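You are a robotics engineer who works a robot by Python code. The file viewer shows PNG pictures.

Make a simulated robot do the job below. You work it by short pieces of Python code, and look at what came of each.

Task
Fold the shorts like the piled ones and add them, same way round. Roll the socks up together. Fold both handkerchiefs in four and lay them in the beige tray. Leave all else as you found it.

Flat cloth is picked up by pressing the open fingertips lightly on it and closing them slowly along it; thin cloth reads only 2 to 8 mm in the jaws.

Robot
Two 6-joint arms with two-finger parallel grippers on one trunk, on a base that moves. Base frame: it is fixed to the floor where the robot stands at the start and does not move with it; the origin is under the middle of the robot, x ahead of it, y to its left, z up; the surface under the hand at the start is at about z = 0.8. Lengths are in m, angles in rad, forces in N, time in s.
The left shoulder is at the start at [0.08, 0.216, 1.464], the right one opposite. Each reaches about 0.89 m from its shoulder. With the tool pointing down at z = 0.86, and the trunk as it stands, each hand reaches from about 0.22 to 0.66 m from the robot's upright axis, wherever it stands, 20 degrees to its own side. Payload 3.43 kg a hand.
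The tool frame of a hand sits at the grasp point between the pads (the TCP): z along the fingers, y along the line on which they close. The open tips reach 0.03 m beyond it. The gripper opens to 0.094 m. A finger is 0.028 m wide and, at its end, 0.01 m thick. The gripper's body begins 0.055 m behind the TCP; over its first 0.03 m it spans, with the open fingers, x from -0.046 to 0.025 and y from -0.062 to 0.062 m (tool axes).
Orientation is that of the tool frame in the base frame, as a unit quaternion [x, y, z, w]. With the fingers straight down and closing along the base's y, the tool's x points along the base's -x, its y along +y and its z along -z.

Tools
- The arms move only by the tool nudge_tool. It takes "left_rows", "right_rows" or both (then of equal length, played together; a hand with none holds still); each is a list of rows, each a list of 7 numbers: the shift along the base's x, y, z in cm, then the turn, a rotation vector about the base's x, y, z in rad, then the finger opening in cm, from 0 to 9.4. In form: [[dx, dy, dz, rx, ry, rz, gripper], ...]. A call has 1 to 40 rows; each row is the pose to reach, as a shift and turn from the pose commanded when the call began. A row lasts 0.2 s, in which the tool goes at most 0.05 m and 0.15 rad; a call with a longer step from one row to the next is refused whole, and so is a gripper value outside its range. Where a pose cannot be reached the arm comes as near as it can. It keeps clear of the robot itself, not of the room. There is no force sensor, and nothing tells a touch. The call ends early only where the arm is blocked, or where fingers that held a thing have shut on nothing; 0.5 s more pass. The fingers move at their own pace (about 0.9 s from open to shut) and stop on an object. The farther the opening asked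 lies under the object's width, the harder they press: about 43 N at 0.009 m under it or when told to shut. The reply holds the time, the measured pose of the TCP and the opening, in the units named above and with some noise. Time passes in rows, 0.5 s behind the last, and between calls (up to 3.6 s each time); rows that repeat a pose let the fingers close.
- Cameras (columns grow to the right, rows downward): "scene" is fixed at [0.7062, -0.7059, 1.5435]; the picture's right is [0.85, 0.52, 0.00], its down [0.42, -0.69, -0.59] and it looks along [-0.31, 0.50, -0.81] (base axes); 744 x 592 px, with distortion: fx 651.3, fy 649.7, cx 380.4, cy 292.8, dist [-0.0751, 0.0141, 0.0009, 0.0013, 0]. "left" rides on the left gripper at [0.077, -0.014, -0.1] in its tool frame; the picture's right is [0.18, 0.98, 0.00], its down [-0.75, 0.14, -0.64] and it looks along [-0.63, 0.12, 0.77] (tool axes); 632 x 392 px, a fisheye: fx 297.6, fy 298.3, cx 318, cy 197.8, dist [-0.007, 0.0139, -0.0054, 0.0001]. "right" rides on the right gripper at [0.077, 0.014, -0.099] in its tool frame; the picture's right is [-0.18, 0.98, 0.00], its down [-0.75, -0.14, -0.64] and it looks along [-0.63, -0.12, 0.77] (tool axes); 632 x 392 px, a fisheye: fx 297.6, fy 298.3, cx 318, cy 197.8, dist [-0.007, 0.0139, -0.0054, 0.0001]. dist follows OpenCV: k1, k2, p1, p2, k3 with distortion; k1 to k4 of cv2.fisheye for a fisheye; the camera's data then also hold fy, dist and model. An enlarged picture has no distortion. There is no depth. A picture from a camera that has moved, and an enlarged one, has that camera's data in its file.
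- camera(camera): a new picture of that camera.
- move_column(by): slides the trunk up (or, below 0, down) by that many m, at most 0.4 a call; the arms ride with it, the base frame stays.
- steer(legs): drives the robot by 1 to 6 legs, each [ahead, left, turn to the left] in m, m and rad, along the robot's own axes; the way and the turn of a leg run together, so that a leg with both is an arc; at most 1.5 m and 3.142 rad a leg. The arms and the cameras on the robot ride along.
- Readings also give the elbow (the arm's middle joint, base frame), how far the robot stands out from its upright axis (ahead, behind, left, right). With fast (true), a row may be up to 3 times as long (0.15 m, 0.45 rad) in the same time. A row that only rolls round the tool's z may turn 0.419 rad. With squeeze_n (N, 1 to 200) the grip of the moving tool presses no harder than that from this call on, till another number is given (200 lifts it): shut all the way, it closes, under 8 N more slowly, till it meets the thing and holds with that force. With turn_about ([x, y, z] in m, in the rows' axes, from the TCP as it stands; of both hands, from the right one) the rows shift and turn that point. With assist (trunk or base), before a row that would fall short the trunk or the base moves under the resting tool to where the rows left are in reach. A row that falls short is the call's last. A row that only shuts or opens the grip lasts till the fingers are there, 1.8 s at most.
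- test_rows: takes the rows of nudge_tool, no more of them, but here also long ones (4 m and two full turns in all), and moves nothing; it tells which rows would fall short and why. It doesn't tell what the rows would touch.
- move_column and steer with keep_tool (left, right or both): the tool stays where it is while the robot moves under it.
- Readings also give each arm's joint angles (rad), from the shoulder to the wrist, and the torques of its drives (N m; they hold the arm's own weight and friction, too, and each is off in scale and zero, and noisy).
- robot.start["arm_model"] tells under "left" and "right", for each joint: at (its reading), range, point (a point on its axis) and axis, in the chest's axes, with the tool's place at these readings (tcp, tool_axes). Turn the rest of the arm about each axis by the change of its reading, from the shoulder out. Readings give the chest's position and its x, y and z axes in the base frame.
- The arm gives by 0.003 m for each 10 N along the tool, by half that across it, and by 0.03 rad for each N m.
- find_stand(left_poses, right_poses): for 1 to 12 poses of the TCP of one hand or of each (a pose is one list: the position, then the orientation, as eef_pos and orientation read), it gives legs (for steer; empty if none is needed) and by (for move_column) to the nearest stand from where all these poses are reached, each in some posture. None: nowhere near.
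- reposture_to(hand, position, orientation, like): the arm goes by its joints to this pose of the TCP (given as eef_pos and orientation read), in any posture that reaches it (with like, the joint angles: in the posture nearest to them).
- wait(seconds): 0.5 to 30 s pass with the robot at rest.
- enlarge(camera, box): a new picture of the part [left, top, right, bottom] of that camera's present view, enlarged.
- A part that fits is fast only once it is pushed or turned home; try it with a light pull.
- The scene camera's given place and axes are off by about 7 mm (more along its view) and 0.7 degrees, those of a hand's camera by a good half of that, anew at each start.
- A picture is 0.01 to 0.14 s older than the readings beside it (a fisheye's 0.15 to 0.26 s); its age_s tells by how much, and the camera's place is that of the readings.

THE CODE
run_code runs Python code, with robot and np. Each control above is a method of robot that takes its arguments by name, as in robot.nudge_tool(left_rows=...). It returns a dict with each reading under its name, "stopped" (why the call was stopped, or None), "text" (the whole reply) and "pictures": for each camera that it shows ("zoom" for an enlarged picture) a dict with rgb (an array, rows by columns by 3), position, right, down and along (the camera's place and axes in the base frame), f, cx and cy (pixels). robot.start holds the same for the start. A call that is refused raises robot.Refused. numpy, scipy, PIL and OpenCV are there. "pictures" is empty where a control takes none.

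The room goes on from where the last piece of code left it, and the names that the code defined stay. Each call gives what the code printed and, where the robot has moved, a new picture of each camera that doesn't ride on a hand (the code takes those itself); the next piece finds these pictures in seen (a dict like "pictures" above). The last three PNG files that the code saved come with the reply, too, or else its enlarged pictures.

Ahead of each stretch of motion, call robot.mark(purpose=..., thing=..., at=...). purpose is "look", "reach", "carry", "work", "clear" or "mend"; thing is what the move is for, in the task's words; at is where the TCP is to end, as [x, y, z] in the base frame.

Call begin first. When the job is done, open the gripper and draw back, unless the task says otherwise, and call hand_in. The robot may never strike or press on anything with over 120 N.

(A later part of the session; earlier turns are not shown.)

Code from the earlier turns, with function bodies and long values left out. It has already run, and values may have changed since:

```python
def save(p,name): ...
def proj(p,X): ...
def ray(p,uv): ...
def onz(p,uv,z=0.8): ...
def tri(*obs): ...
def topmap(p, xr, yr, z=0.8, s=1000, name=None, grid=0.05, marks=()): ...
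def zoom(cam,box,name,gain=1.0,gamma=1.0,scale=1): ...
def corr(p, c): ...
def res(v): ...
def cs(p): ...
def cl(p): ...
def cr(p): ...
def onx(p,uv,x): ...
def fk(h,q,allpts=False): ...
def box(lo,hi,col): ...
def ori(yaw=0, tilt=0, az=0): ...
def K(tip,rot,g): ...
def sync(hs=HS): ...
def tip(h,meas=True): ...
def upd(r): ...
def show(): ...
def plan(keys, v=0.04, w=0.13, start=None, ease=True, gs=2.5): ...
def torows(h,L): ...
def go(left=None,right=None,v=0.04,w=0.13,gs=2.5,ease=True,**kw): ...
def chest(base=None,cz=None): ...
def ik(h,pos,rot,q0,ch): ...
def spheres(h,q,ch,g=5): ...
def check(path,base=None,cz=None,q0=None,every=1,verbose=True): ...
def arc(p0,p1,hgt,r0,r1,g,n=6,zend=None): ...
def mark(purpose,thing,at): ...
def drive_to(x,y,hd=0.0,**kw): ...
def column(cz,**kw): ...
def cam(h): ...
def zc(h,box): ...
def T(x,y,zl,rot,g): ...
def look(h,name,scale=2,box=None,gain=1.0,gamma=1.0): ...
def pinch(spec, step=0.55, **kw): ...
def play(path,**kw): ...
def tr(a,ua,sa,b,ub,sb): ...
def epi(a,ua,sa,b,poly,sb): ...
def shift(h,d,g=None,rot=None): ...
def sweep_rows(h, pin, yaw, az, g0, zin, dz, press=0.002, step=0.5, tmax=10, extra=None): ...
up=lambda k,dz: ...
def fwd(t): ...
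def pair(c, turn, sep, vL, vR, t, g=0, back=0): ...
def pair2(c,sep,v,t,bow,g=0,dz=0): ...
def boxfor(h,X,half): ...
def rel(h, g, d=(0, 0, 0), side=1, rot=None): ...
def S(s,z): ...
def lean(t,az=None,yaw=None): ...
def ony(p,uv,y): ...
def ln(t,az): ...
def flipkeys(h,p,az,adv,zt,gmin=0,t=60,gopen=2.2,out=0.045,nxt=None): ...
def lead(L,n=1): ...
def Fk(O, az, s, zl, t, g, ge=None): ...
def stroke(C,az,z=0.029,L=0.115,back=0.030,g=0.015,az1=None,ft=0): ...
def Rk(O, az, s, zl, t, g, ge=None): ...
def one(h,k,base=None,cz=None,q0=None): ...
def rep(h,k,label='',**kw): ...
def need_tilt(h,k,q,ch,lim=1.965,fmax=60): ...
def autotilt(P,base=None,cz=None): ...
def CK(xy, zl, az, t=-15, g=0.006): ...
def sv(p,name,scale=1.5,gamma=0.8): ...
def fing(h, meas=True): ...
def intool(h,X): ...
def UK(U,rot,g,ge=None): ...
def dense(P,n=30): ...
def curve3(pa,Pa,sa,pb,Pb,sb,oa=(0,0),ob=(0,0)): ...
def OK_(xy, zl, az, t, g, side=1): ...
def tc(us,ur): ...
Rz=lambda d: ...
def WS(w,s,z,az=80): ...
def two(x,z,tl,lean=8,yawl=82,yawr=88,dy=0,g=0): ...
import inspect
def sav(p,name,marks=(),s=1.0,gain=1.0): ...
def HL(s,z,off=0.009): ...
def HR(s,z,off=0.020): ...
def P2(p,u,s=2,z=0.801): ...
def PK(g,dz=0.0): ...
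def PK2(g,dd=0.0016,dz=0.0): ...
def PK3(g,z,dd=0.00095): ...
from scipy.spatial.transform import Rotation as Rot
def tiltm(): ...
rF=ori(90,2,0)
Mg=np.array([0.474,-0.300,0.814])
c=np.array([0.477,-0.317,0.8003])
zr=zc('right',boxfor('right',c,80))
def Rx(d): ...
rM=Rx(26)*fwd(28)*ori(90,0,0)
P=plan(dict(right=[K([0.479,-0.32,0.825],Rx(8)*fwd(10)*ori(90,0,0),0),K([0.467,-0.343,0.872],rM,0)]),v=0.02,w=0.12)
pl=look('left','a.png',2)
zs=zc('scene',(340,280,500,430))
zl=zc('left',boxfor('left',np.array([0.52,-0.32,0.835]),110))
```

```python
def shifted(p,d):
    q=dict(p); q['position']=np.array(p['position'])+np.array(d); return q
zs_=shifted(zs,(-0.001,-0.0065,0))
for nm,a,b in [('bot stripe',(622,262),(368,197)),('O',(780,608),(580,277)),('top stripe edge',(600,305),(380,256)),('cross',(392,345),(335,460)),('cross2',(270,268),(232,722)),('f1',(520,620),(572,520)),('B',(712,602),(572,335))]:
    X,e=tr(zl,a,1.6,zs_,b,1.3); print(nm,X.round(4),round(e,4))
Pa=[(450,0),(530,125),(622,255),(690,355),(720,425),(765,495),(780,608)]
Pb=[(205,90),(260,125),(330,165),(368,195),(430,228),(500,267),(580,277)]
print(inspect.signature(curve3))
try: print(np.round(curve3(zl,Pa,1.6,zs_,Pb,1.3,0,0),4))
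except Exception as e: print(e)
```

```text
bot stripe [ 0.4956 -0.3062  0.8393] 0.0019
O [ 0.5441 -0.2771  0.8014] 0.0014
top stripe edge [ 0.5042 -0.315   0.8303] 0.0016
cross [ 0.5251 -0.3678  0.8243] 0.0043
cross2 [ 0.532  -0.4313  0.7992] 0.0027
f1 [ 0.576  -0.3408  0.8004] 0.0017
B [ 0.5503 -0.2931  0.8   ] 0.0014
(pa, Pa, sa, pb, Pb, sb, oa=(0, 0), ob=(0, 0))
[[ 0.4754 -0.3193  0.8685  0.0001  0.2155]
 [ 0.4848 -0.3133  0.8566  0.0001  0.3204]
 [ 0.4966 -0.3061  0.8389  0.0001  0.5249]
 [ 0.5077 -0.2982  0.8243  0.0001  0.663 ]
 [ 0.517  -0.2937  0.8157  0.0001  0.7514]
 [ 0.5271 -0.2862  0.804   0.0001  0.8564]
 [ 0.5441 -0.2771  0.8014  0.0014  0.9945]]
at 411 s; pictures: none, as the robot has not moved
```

```python
E0=np.array([0.4975,-0.3055,0.838]); e_=np.array([0.545,0.355,-0.76]); n_=np.array([0.76,0.165,0.62])
sock=[P2(pl,u,2,z).round(3) for u,z in[((838,310),0.815),((930,170),0.84),((965,112),0.83),((1100,205),0.815),((1072,320),0.84),((978,472),0.81)]]
print(sock)
def frame(d,n):
    d=d/np.linalg.norm(d); y=-(n-(n@d)*d); y/=np.linalg.norm(y); x=np.cross(y,d); return Rot.from_matrix(np.c_[x,y,d])
def dirv(t,az): t,az=np.radians([t,az]); return np.array([np.sin(t)*np.cos(az),np.sin(t)*np.sin(az),-np.cos(t)])
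def bodypts(T,R):
    M=R.as_matrix(); return np.array([T+M@np.array([x,y,z]) for x in np.linspace(-0.05,0.025,5) for y in np.linspace(-0.062,0.062,7) for z in np.linspace(-0.085,-0.17,6)])
for t in(46,52,58):
  for az in(275,285,295):
    R=frame(dirv(t,az),n_); M=R.as_matrix(); T=E0+0.027*M[:,2]
    B=bodypts(T,R); Bp=bodypts(T-0.04*M[:,2],R)
    def sc(B):
        m=(B[:,0]>0.465)&(B[:,1]>-0.205); return round(B[m][:,2].min(),3) if m.any() else 9
    low=min((T+M@np.array([sx*0.012,sy*0.024,0]))[2] for sx in(-1,1) for sy in(-1,1))
    print(t,az,'offplane',round(np.degrees(np.arcsin(M[:,2]@n_))),'inplane',round(np.degrees(np.arcsin(M[:,2]@e_))),'bodylow',B[:,2].min().round(3),'over socks',sc(B),sc(Bp),'fingerlow',round(low,3))
```

```text
[array([ 0.567, -0.196,  0.815]), array([ 0.501, -0.191,  0.84 ]), array([ 0.482, -0.19 ,  0.83 ]), array([ 0.483, -0.14 ,  0.815]), array([ 0.513, -0.133,  0.84 ]), array([ 0.592, -0.113,  0.81 ])]
46 275 offplane -30 inplane 18 bodylow 0.826 over socks 0.857 0.861 fingerlow 0.804
46 285 offplane -24 inplane 23 bodylow 0.824 over socks 0.863 0.868 fingerlow 0.803
46 295 offplane -18 inplane 28 bodylow 0.823 over socks 0.885 0.877 fingerlow 0.802
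52 275 offplane -27 inplane 13 bodylow 0.816 over socks 0.844 0.848 fingerlow 0.804
52 285 offplane -21 inplane 18 bodylow 0.814 over socks 0.853 0.856 fingerlow 0.803
52 295 offplane -14 inplane 23 bodylow 0.813 over socks 0.854 0.867 fingerlow 0.802
58 275 offplane -24 inplane 8 bodylow 0.805 over socks 0.832 0.835 fingerlow 0.804
58 285 offplane -17 inplane 13 bodylow 0.804 over socks 0.842 0.845 fingerlow 0.804
58 295 offplane -11 inplane 19 bodylow 0.803 over socks 0.843 0.857 fingerlow 0.803
at 411 s; pictures: none, as the robot has not moved
```

```python
rE=frame(dirv(46,287),np.array([0.8,0.1,0.58])); ME=rE.as_matrix(); print(ME.round(2))
E1=E0+[0.0,-0.008,0.015]
pre=E1-0.022*ME[:,2]
mark('reach','green handkerchief, short edge',E1+0.027*ME[:,2])
rM2=Rx(32)*fwd(28)*ori(90,0,0)
P=plan(dict(left=[K(pre,rE,2.8)],right=[K([0.472,-0.354,0.887],rM2,0)]),v=0.025,w=0.13)
check(P,every=3); play(P); show()
pl=look('left','a.png',2)
zs=zc('scene',(320,250,480,400)); sav(zs,'c.png',[],1.3)
zl=zc('left',boxfor('left',E1,100)); sav(zl,'b.png',[E1],1.6,0.9)
```

```text
[[-0.35 -0.91  0.21]
 [-0.72  0.11 -0.69]
 [ 0.6  -0.39 -0.69]]
 0 | l [ 0.37  0.28  1.52  0.63 -1.89  0.02] e0.000 wall0.220 sill0.36 tab0.136 | r [-0.80  0.02  1.76 -0.06 -1.13 -0.66] e0.000 wall0.336 sill0.31 tab0.113 | gap 0.113
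 3 | l [ 0.37  0.20  1.57  0.70 -1.85  0.38] e0.000 wall0.245 sill0.36 tab0.120 | r [-0.78  0.01  1.78 -0.03 -1.11 -0.68] e0.000 wall0.334 sill0.31 tab0.117 | gap 0.090
 6 | l [ 0.38  0.10  1.63  0.77 -1.78  0.74] e0.000 wall0.262 sill0.36 tab0.107 | r [-0.76 -0.01  1.80  0.01 -1.09 -0.69] e0.000 wall0.333 sill0.30 tab0.117 | gap 0.068
 9 | l [ 0.37  0.00  1.69  0.81 -1.70  1.05] e0.000 wall0.281 sill0.37 tab0.099 | r [-0.74 -0.02  1.82  0.05 -1.08 -0.71] e0.000 wall0.331 sill0.30 tab0.117 | gap 0.049
left tip [ 0.4931 -0.2978  0.8681] err mm [ 0.3  0.5 -0.2] rot 0.003 open 0.0273 q [0.372, 0.007, 0.0, 1.691, 0.81, -1.707, 1.045] tau [-0.62, 8.19, 1.17, 8.53, 1.07, -0.01, 0.15]
right tip [ 0.4717 -0.3541  0.8865] err mm [-0.3 -0.1 -0.5] rot 0.009 open 0.0019 q [-0.738, -0.021, 0.0, 1.822, 0.04, -1.086, -0.71] tau [-0.31, 7.68, -0.27, 5.48, -0.09, 1.06, -0.13]
t 413.2 base [0.0248, -0.4767, -0.015] chest [0.0254, -0.4773, 1.3901]
at 413 s; pictures: scene, a.png, c.png, b.png
```

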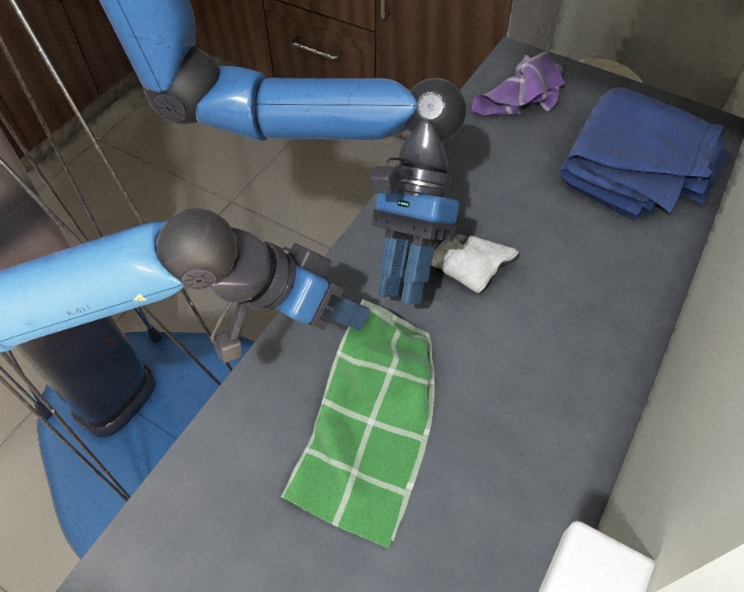

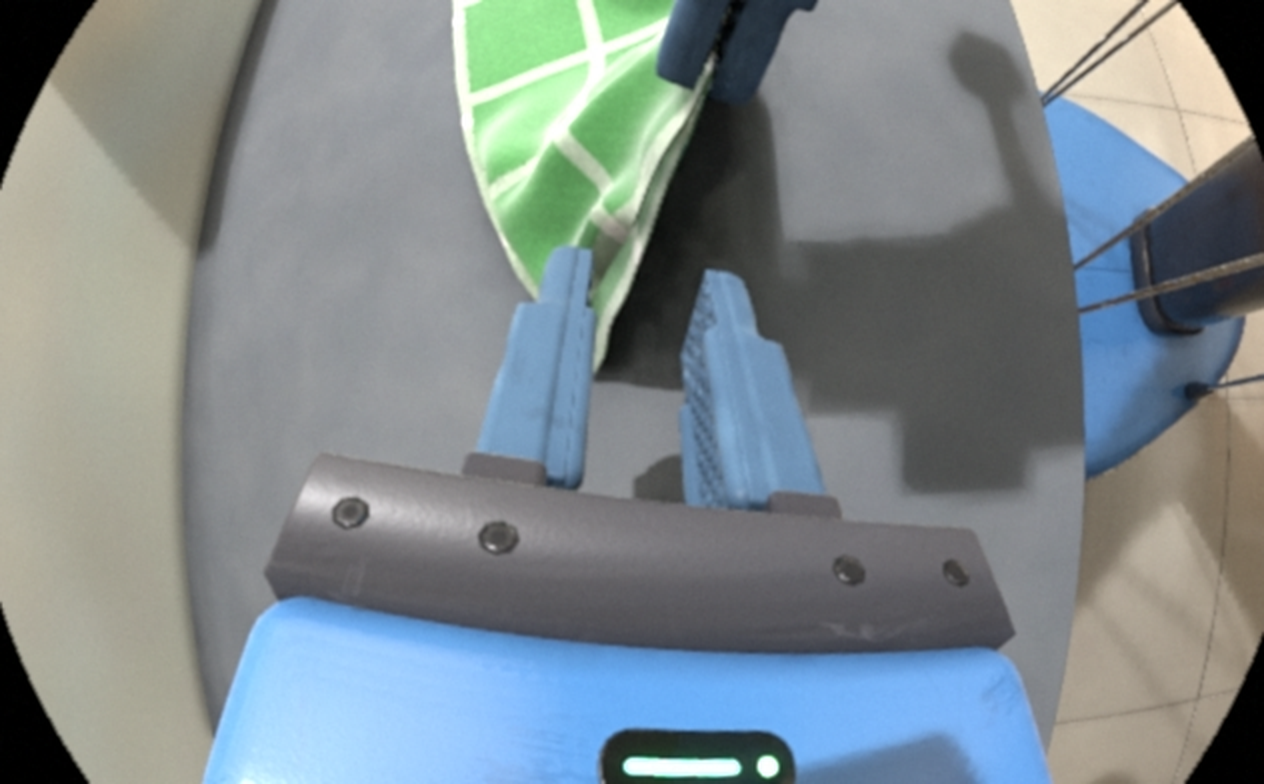

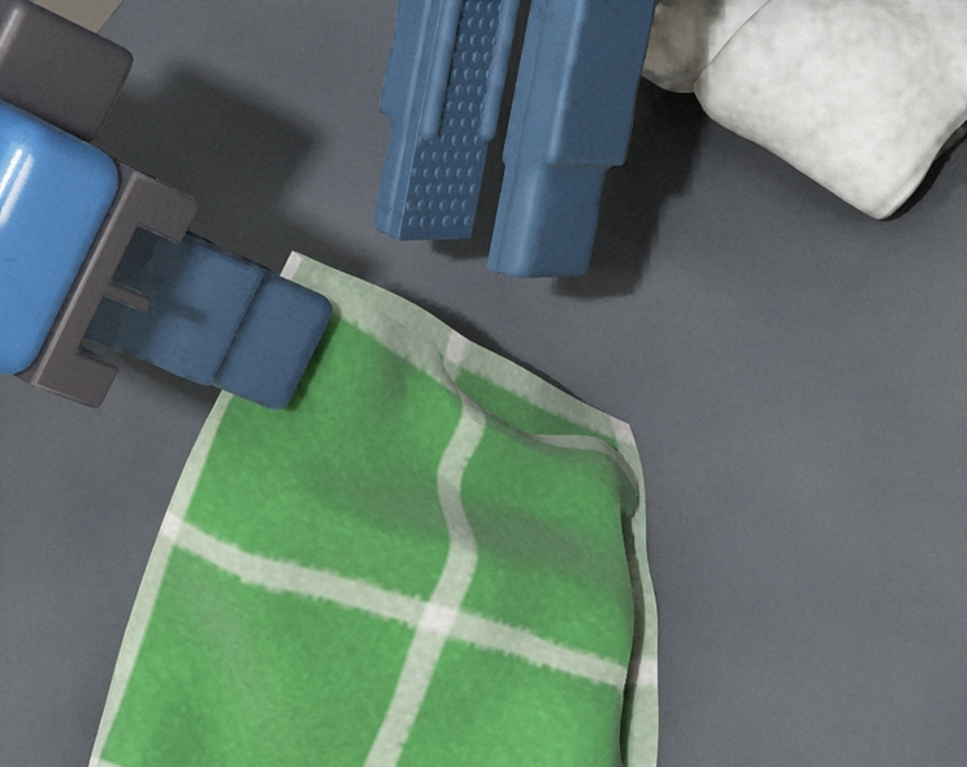

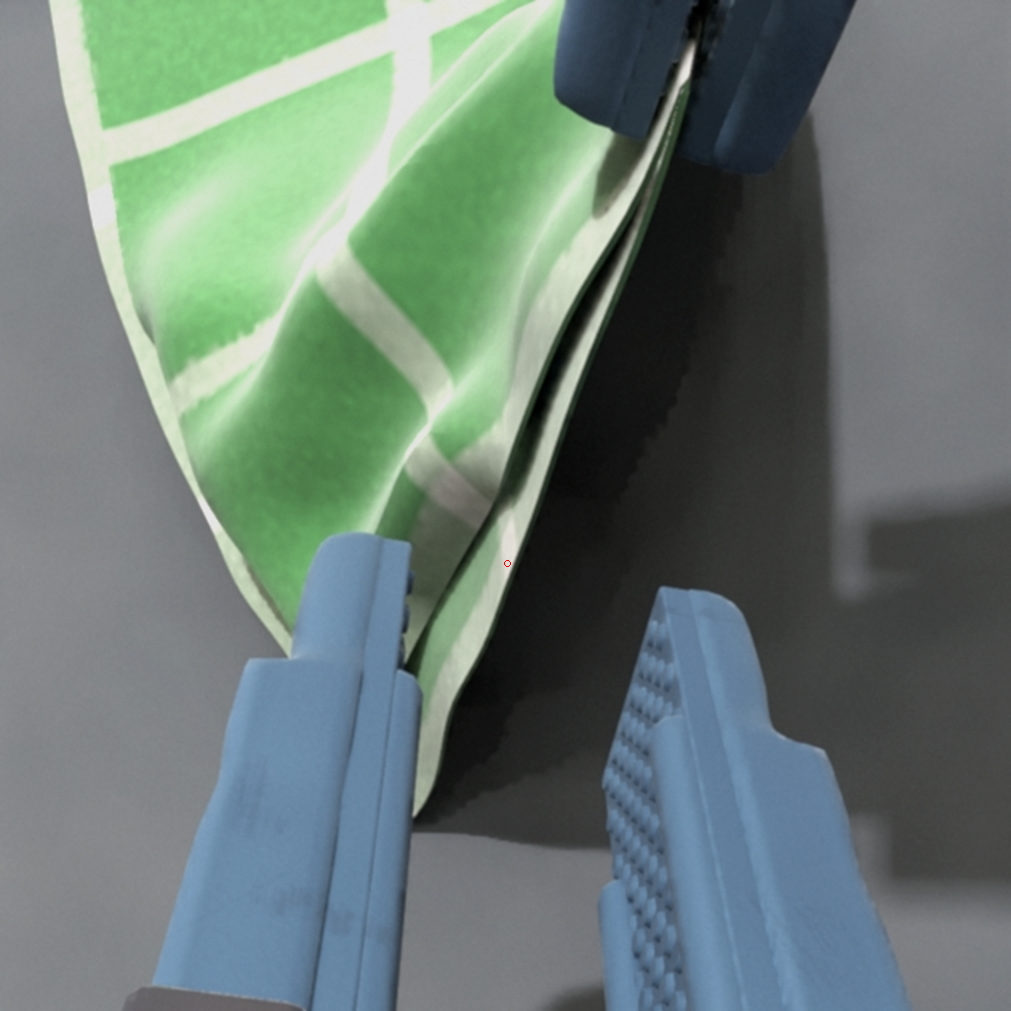

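```python
zs_=shifted(zs,(-0.001,-0.0065,0)); T0=tip('left')
for nm,a,b in [('bot stripe',(517,540),(457,336)),('O',(415,818),(628,424)),('top stripe edge',(488,515),(474,408)),('crest',(415,445),(462,445)),('valley',(440,400),(452,490)),('cross',(328,262),(440,615))]:
    X,e=tr(zl,a,1.6,zs_,b,1.3); print(nm,X.round(4),round(e,4),((X-T0)@ME*1000).round(1))
```

```text
bot stripe [ 0.4947 -0.3152  0.8578] 0.0004 [ 5.7  0.6 19.5]
O [ 0.5289 -0.285   0.8024] 0.0013 [-61.4  -5.5  44.4]
top stripe edge [ 0.5038 -0.3235  0.8429] 0.0005 [-0.6 -2.8 37.4]
crest [ 0.5105 -0.3345  0.8469] 0.0029 [  7.4 -11.8  43.6]
valley [ 0.5112 -0.3435  0.8385] 0.0013 [  8.5 -10.2  55.8]
cross [ 0.5282 -0.371   0.8342] 0.0049 [ 19.7 -27.2  81.3]
at 413 s; pictures: none, as the robot has not moved
```

```python
Tg=T0+ME@np.array([0.0,-0.006,0.053])
print(Tg,bodypts(Tg,rE)[:,2].min())
go(left=[K(T0+ME@np.array([0,-0.005,0.012]),rE,3.6),K(Tg,rE,3.6)],v=0.018,gs=1.0)
zl=zc('left',boxfor('left',Tg,90)); sav(zl,'a.png',[],1.4,0.9)
zs=zc('scene',(320,250,480,400)); sav(zs,'b.png',[],1.2)
```

```text
[ 0.5098 -0.335   0.8337] 0.8382840218315263
at 414 s; pictures: scene, a.png, b.png
```

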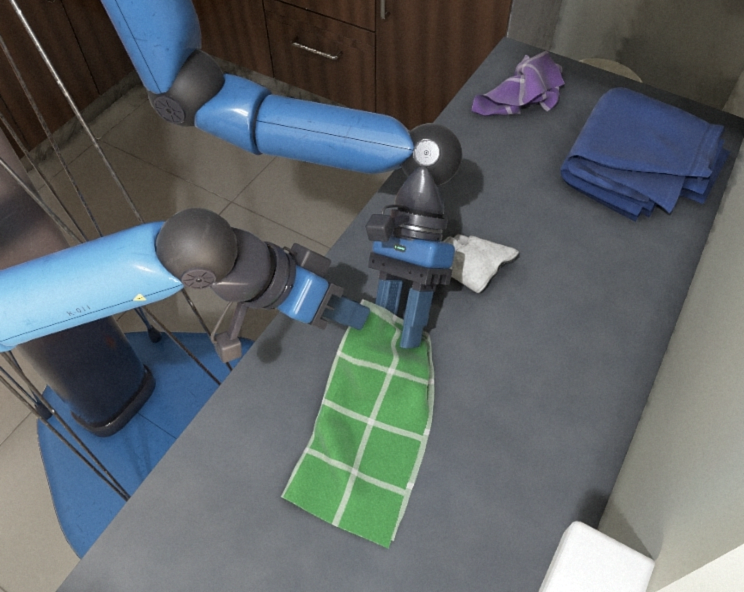

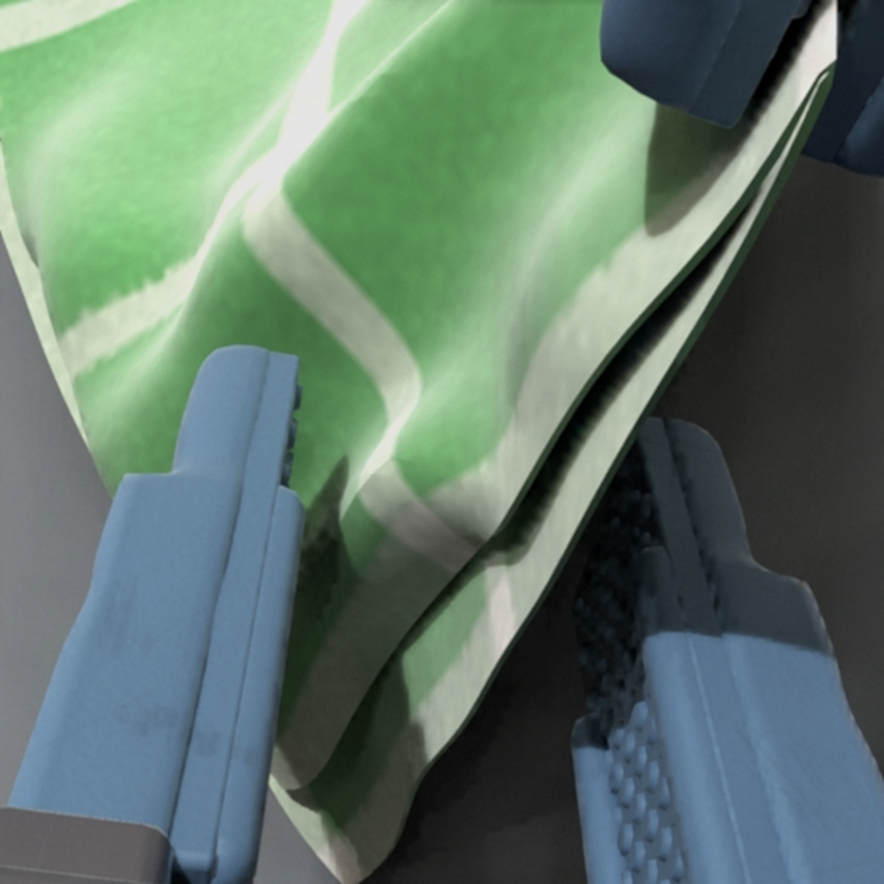

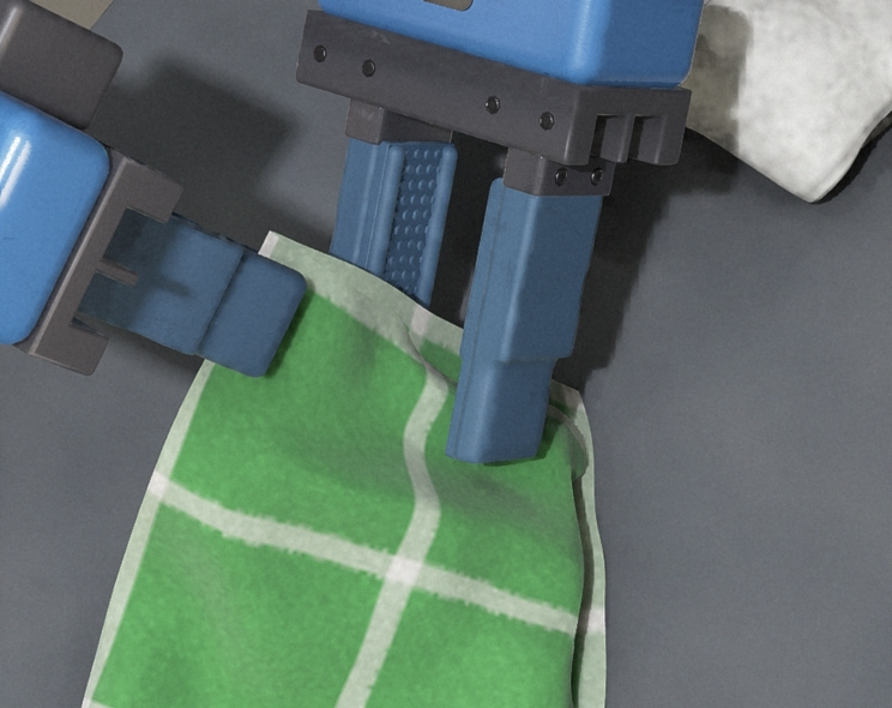

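```python
tR=tip('right',False); zR=rM2.as_matrix()[:,2]; yR=rM2.as_matrix()[:,1]
Tg2=Tg+ME@np.array([0,0.002,0])
P=plan(dict(left=[K(Tg2,rE,0.0),K(Tg2+[0,0,0.0005],rE,0.0)],right=[K(tR,rM2,0),K(tR,rM2,0)]),v=0.02,gs=1.0)
play(P); show()
```

```text
left tip [ 0.5087 -0.3349  0.8332] err mm [ 0.8 -0.1 -0.2] rot 0.004 open 0.0058 q [0.262, 0.023, 0.0, 1.564, 0.803, -1.55, 1.042] tau [-0.8, 8.71, 1.15, 8.6, 0.99, 0.08, 0.06]
right tip [ 0.4718 -0.3539  0.8866] err mm [-0.2  0.1 -0.4] rot 0.009 open 0.0019 q [-0.74, -0.019, 0.0, 1.822, 0.04, -1.086, -0.71] tau [0.25, 7.22, -0.22, 5.64, 0.01, 1.18, -0.18]
t 416.6 base [0.0248, -0.4767, -0.015] chest [0.0253, -0.4774, 1.39]
at 417 s; pictures: scene
```

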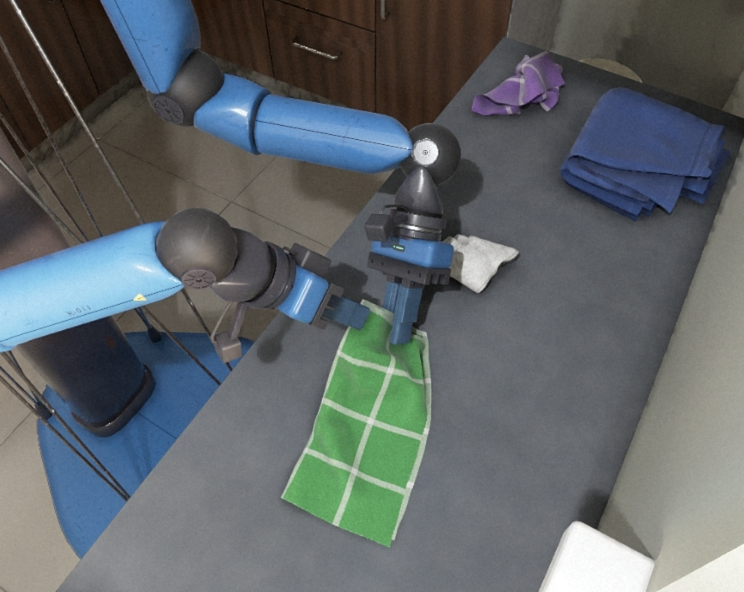

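```python
def RF(phi,yaw=7,f=20): return Rz(yaw)*Rx(phi)*fwd(f)*ori(0,0,0)
print(RF(-40).as_matrix().round(2))
tL=tip('left',False)
mark('work','green handkerchief',[0.549,-0.415,0.897])
rPark=fwd(12)*ori(20,0,0)
from scipy.spatial.transform import Slerp
def sl(a,b,t): return Slerp([0,1],Rot.concatenate([a,b]))([t])[0]
P=plan(dict(left=[K(tL,rE,0),K(tL+[0,0,0.001],rE,0),K([0.527,-0.348,0.862],sl(rE,RF(-38),0.55),0),K([0.543,-0.378,0.885],RF(-28),0),K([0.549,-0.415,0.897],RF(-10),0)],
   right=[K(tR+0.002*yR,rM2,2.0),K(tR-0.04*zR+0.004*yR,rM2,2.4),K([0.43,-0.47,0.93],Rx(20)*fwd(20)*ori(70,0,0),3.0),K([0.41,-0.62,0.93],Rx(8)*fwd(15)*ori(45,0,0),3.0),K([0.39,-0.77,0.925],rPark,3.0)]),v=0.04,w=0.13,gs=1.0)
check(P,every=2)
```

```text
[[-0.91 -0.09  0.41]
 [-0.33  0.76 -0.56]
 [-0.26 -0.64 -0.72]]
 0 | l [ 0.26  0.02  1.57  0.80 -1.55  1.04] e0.000 wall0.266 sill0.35 tab0.064 | r [-0.74 -0.02  1.82  0.05 -1.07 -0.71] e0.000 wall0.329 sill0.30 tab0.117 | gap 0.045
 2 | l [ 0.26  0.02  1.57  0.80 -1.55  1.04] e0.000 wall0.266 sill0.35 tab0.064 | r [-0.75 -0.05  1.88  0.04 -1.11 -0.70] e0.000 wall0.331 sill0.31 tab0.127 | gap 0.055
 4 | l [ 0.24  0.01  1.62  0.77 -1.53  0.91] e0.000 wall0.268 sill0.34 tab0.069 | r [-0.71 -0.11  2.05  0.05 -1.29 -0.66] e0.000 wall0.350 sill0.31 tab0.161 | gap 0.075
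 6 | l [ 0.20 -0.00  1.68  0.72 -1.51  0.74] e0.000 wall0.268 sill0.32 tab0.080 | r [-0.64 -0.12  2.12  0.07 -1.44 -0.61] e0.000 wall0.355 sill0.30 tab0.178 | gap 0.092
 8 | l [ 0.16 -0.01  1.74  0.67 -1.47  0.57] e0.000 wall0.270 sill0.31 tab0.092 | r [-0.54 -0.14  2.18  0.10 -1.57 -0.59] e0.000 wall0.360 sill0.30 tab0.189 | gap 0.118
10 | l [ 0.08 -0.01  1.81  0.55 -1.45  0.45] e0.000 wall0.270 sill0.29 tab0.108 | r [-0.43 -0.18  2.25  0.09 -1.67 -0.54] e0.000 wall0.368 sill0.31 tab0.195 | gap 0.153
12 | l [-0.02 -0.02  1.86  0.43 -1.42  0.34] e0.000 wall0.265 sill0.28 tab0.123 | r [-0.25 -0.21  2.30  0.09 -1.77 -0.55] e0.000 wall0.375 sill0.32 tab0.199 | gap 0.191
14 | l [-0.14  0.01  1.89  0.25 -1.45  0.37] e0.000 wall0.261 sill0.26 tab0.140 | r [-0.04 -0.24  2.33  0.08 -1.84 -0.57] e0.000 wall0.386 sill0.33 tab0.201 | gap 0.223
16 | l [-0.28  0.07  1.87  0.05 -1.53  0.47] e0.000 wall0.258 sill0.24 tab0.157 | r [ 0.22 -0.23  2.32  0.07 -1.88 -0.61] e0.000 wall0.398 sill0.34 tab0.199 | gap 0.253
17 | l [-0.32  0.09  1.86 -0.00 -1.56  0.49] e0.000 wall0.257 sill0.23 tab0.161 | r [ 0.29 -0.22  2.31  0.07 -1.89 -0.63] e0.000 wall0.399 sill0.34 tab0.198 | gap 0.263
at 417 s; pictures: none, as the robot has not moved
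```

```python
play(P); show()
pl=look('left','a.png',2)
zs=zc('scene',(260,280,520,560)); sav(zs,'b.png',[],1.4)
```

```text
left tip [ 0.549  -0.4148  0.8969] err mm [-0.   0.2 -0.1] rot 0.006 open 0.0056 q [-0.325, 0.091, 0.0, 1.855, -0.009, -1.564, 0.487] tau [-0.52, 10.25, 1.0, 8.74, 0.1, 0.54, 0.1]
right tip [ 0.3892 -0.77    0.9249] err mm [-0.8  0.  -0.1] rot 0.002 open 0.029 q [0.3, -0.222, 0.0, 2.314, 0.068, -1.894, -0.632] tau [-0.18, 2.6, -0.21, 4.5, -0.04, 0.52, -0.11]
t 422.6 base [0.0248, -0.4767, -0.015] chest [0.025, -0.4771, 1.3901]
at 423 s; pictures: scene, a.png, b.png
```

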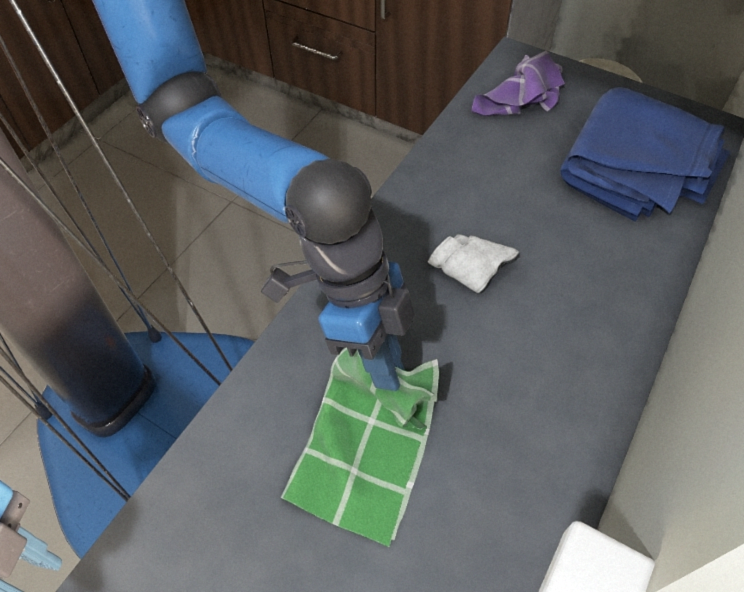

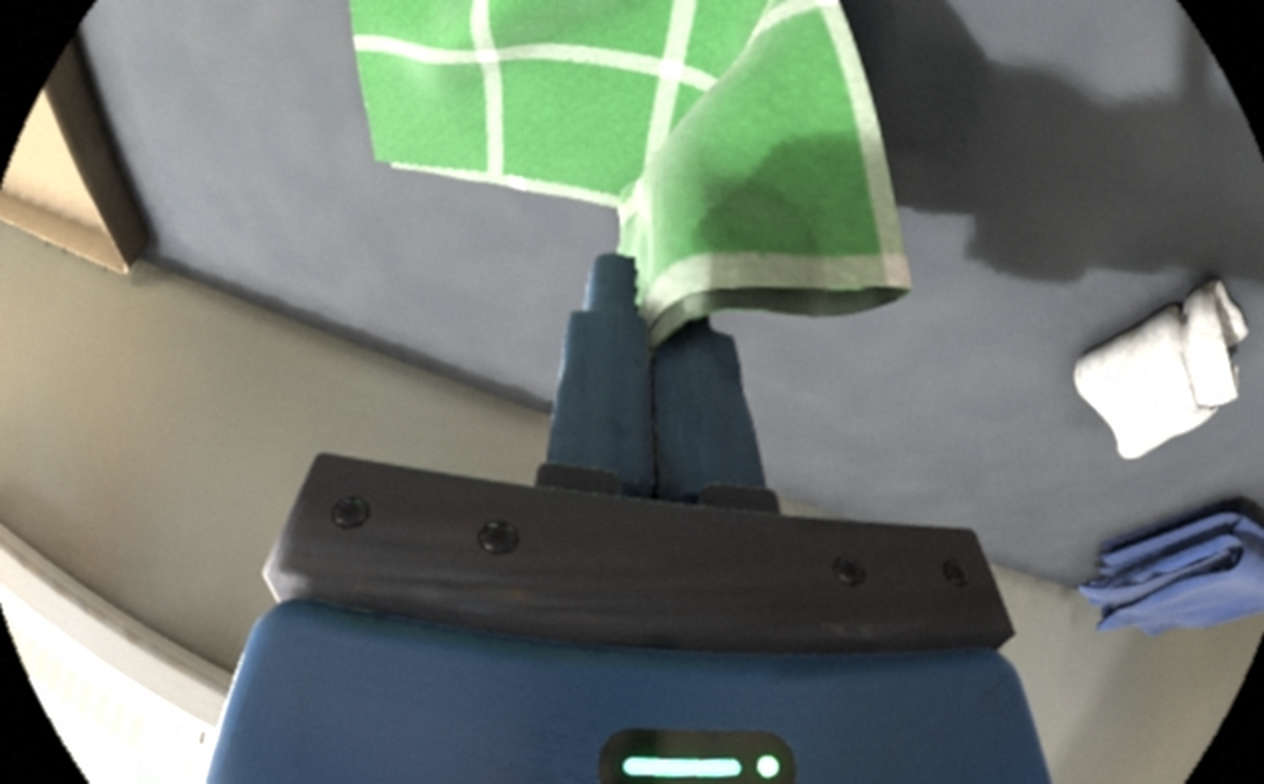

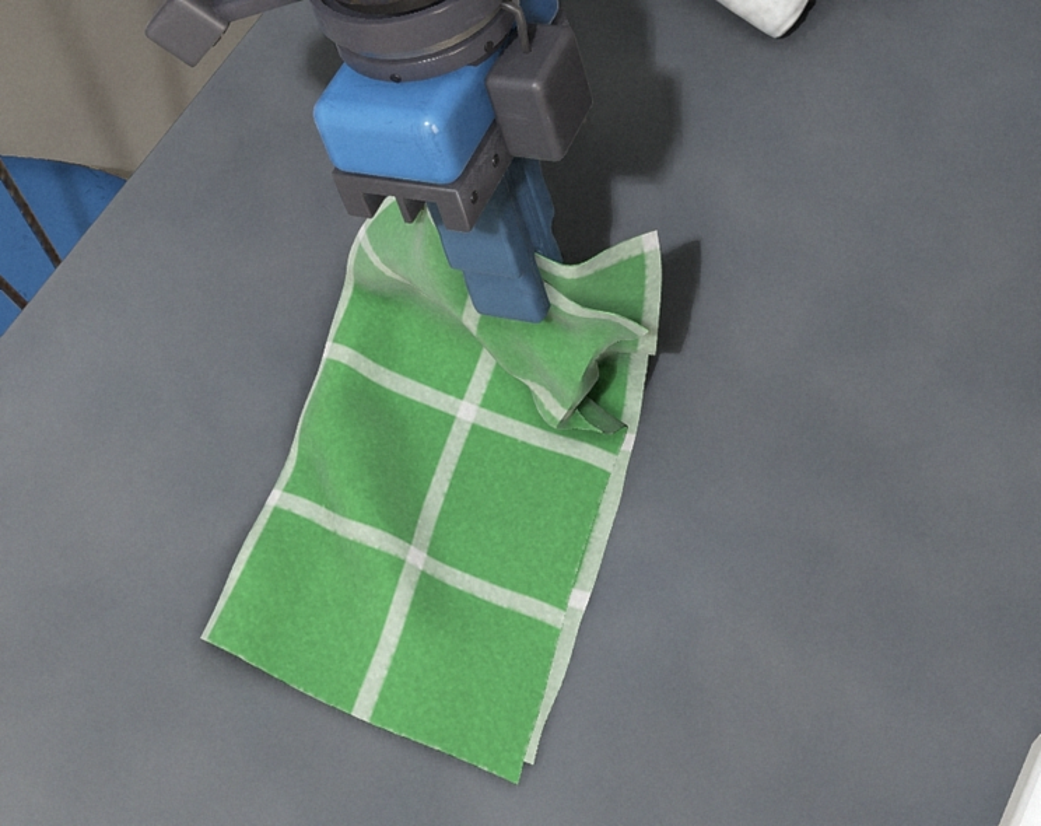

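```python
def RF2(phi,yaw,f=20): return Rz(7)*Rx(phi)*fwd(f)*ori(yaw,0,0)
mark('work','green handkerchief',[0.557,-0.525,0.812])
P=plan(dict(left=[K([0.552,-0.45,0.897],RF2(8,20),0),K([0.553,-0.485,0.88],RF2(24,32),0)]),v=0.02,w=0.13)
check(P,every=2); play(P); show()
pl=look('left','a.png',2)
zs=zc('scene',(260,280,520,560)); sav(zs,'b.png',[],1.4)
pr2=look('right','c.png',2)
```

```text
0 | l [-0.37  0.11  1.84 -0.08 -1.58  0.58] e0.000 wall0.256 sill0.22 tab0.163 | gap 0.247
 2 | l [-0.52  0.22  1.70 -0.30 -1.68  0.88] e0.000 wall0.252 sill0.20 tab0.167 | gap 0.189
 4 | l [-0.66  0.35  1.43 -0.50 -1.74  1.14] e0.000 wall0.244 sill0.19 tab0.145 | gap 0.143
 5 | l [-0.69  0.40  1.32 -0.55 -1.75  1.22] e0.000 wall0.241 sill0.19 tab0.133 | gap 0.134
left tip [ 0.5531 -0.4844  0.8801] err mm [0.1 0.6 0.1] rot 0.006 open 0.0056 q [-0.695, 0.403, 0.0, 1.316, -0.546, -1.754, 1.218] tau [-1.43, 15.91, 1.04, 8.43, -0.71, -0.11, 0.08]
right tip [ 0.3893 -0.7699  0.9248] err mm [-0.7  0.1 -0.2] rot 0.003 open 0.029 q [0.298, -0.222, 0.0, 2.314, 0.068, -1.894, -0.632] tau [0.31, 3.33, -0.08, 4.46, 0.05, 0.39, -0.16]
t 425.4 base [0.0248, -0.4767, -0.015] chest [0.0251, -0.4771, 1.3901]
at 427 s; pictures: scene, a.png, b.png, c.png
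```

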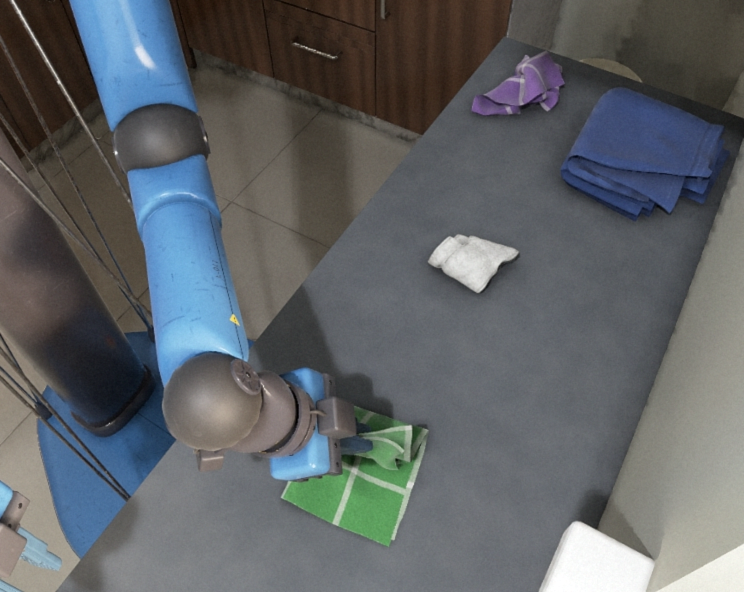

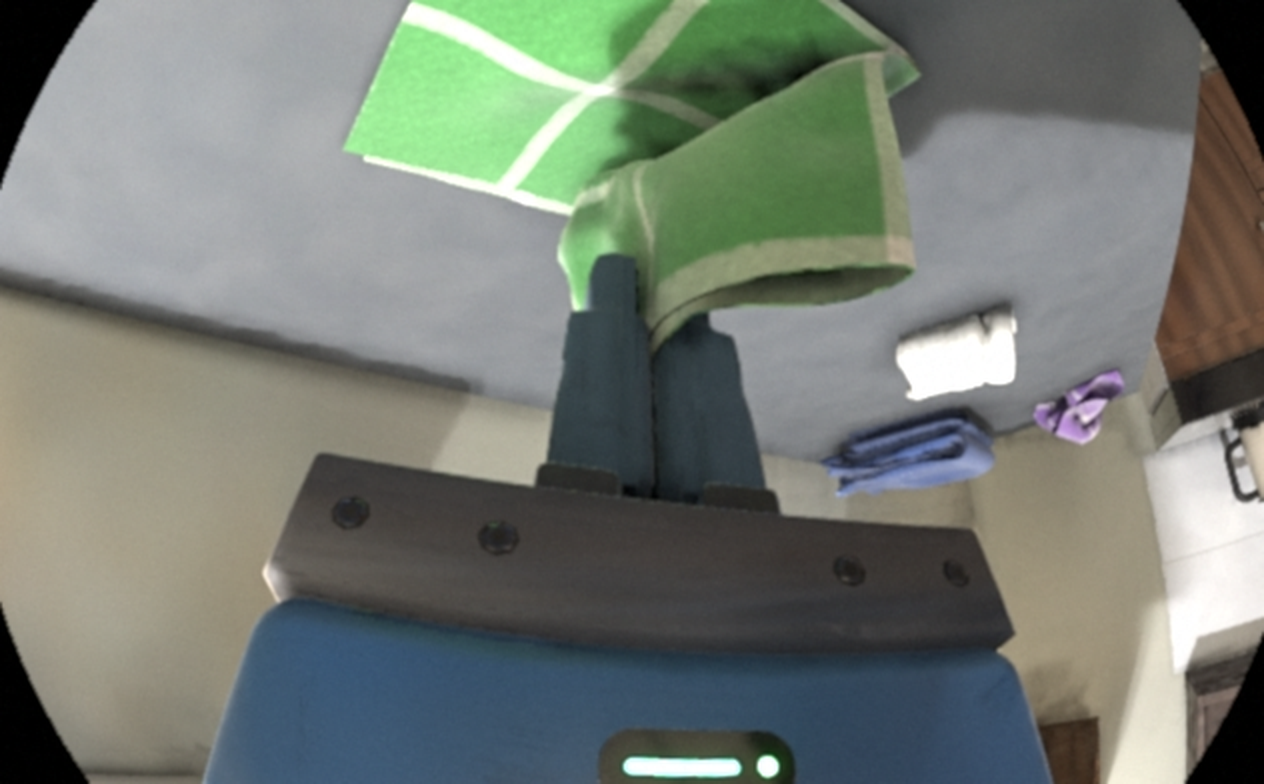

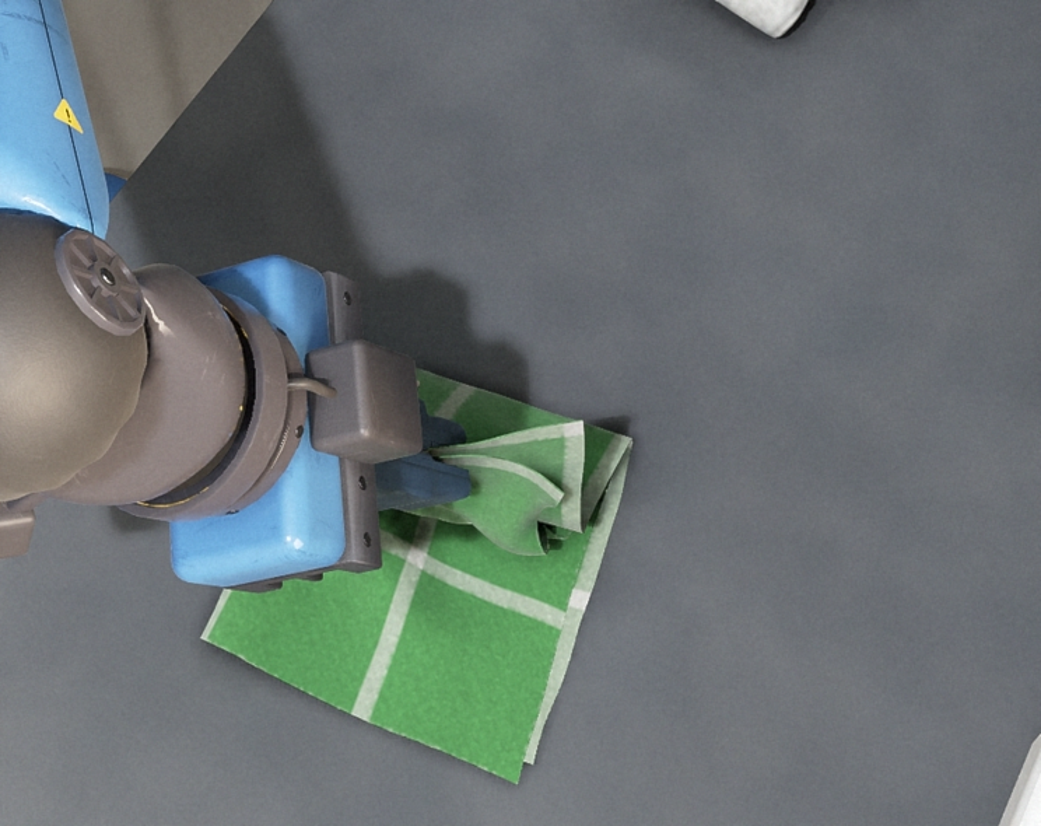

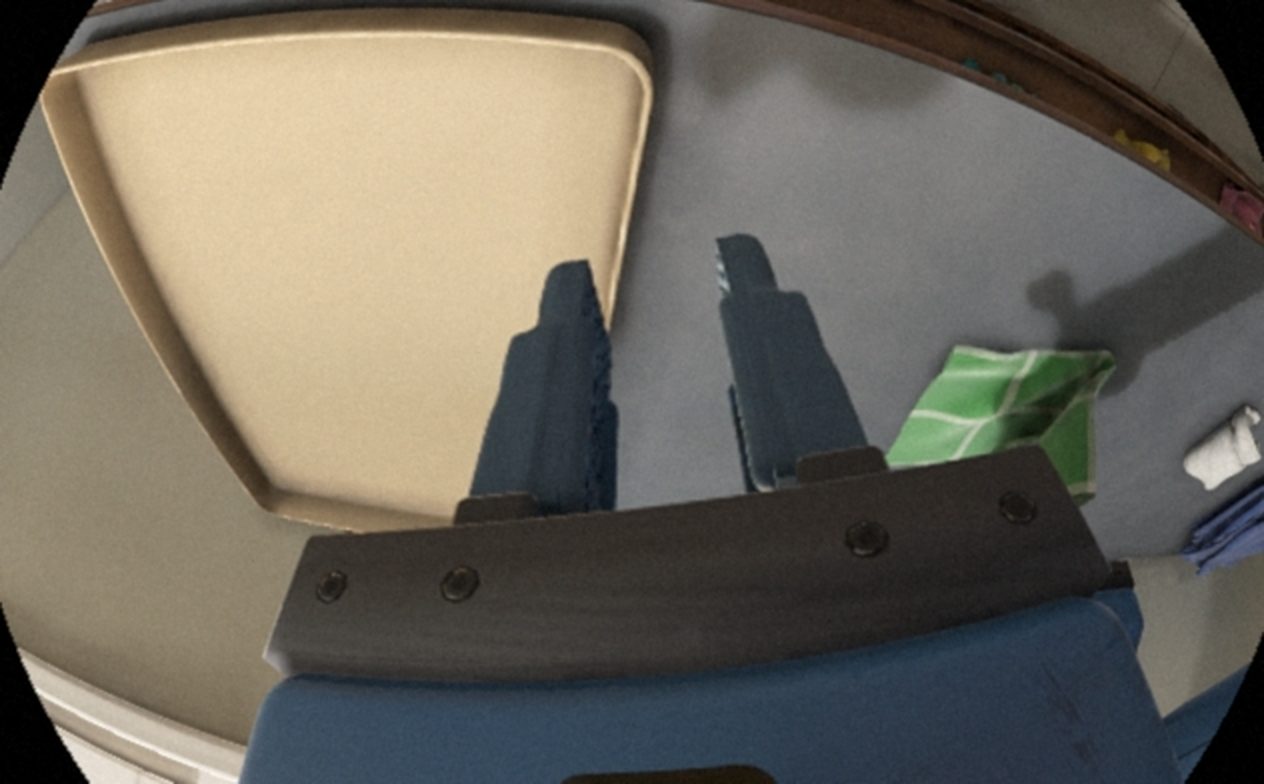

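```python
zr=zc('right',(450,150,590,290)); sav(zr,'a.png',[],1.6,1.2)
zl=zc('left',(250,0,490,200)); sav(zl,'b.png',[],1.7,0.9)
zs2=zc('scene',(340,390,450,490)); sav(zs2,'c.png',[],1.4)
```

```text
at 427 s; pictures: a.png, b.png, c.png
```

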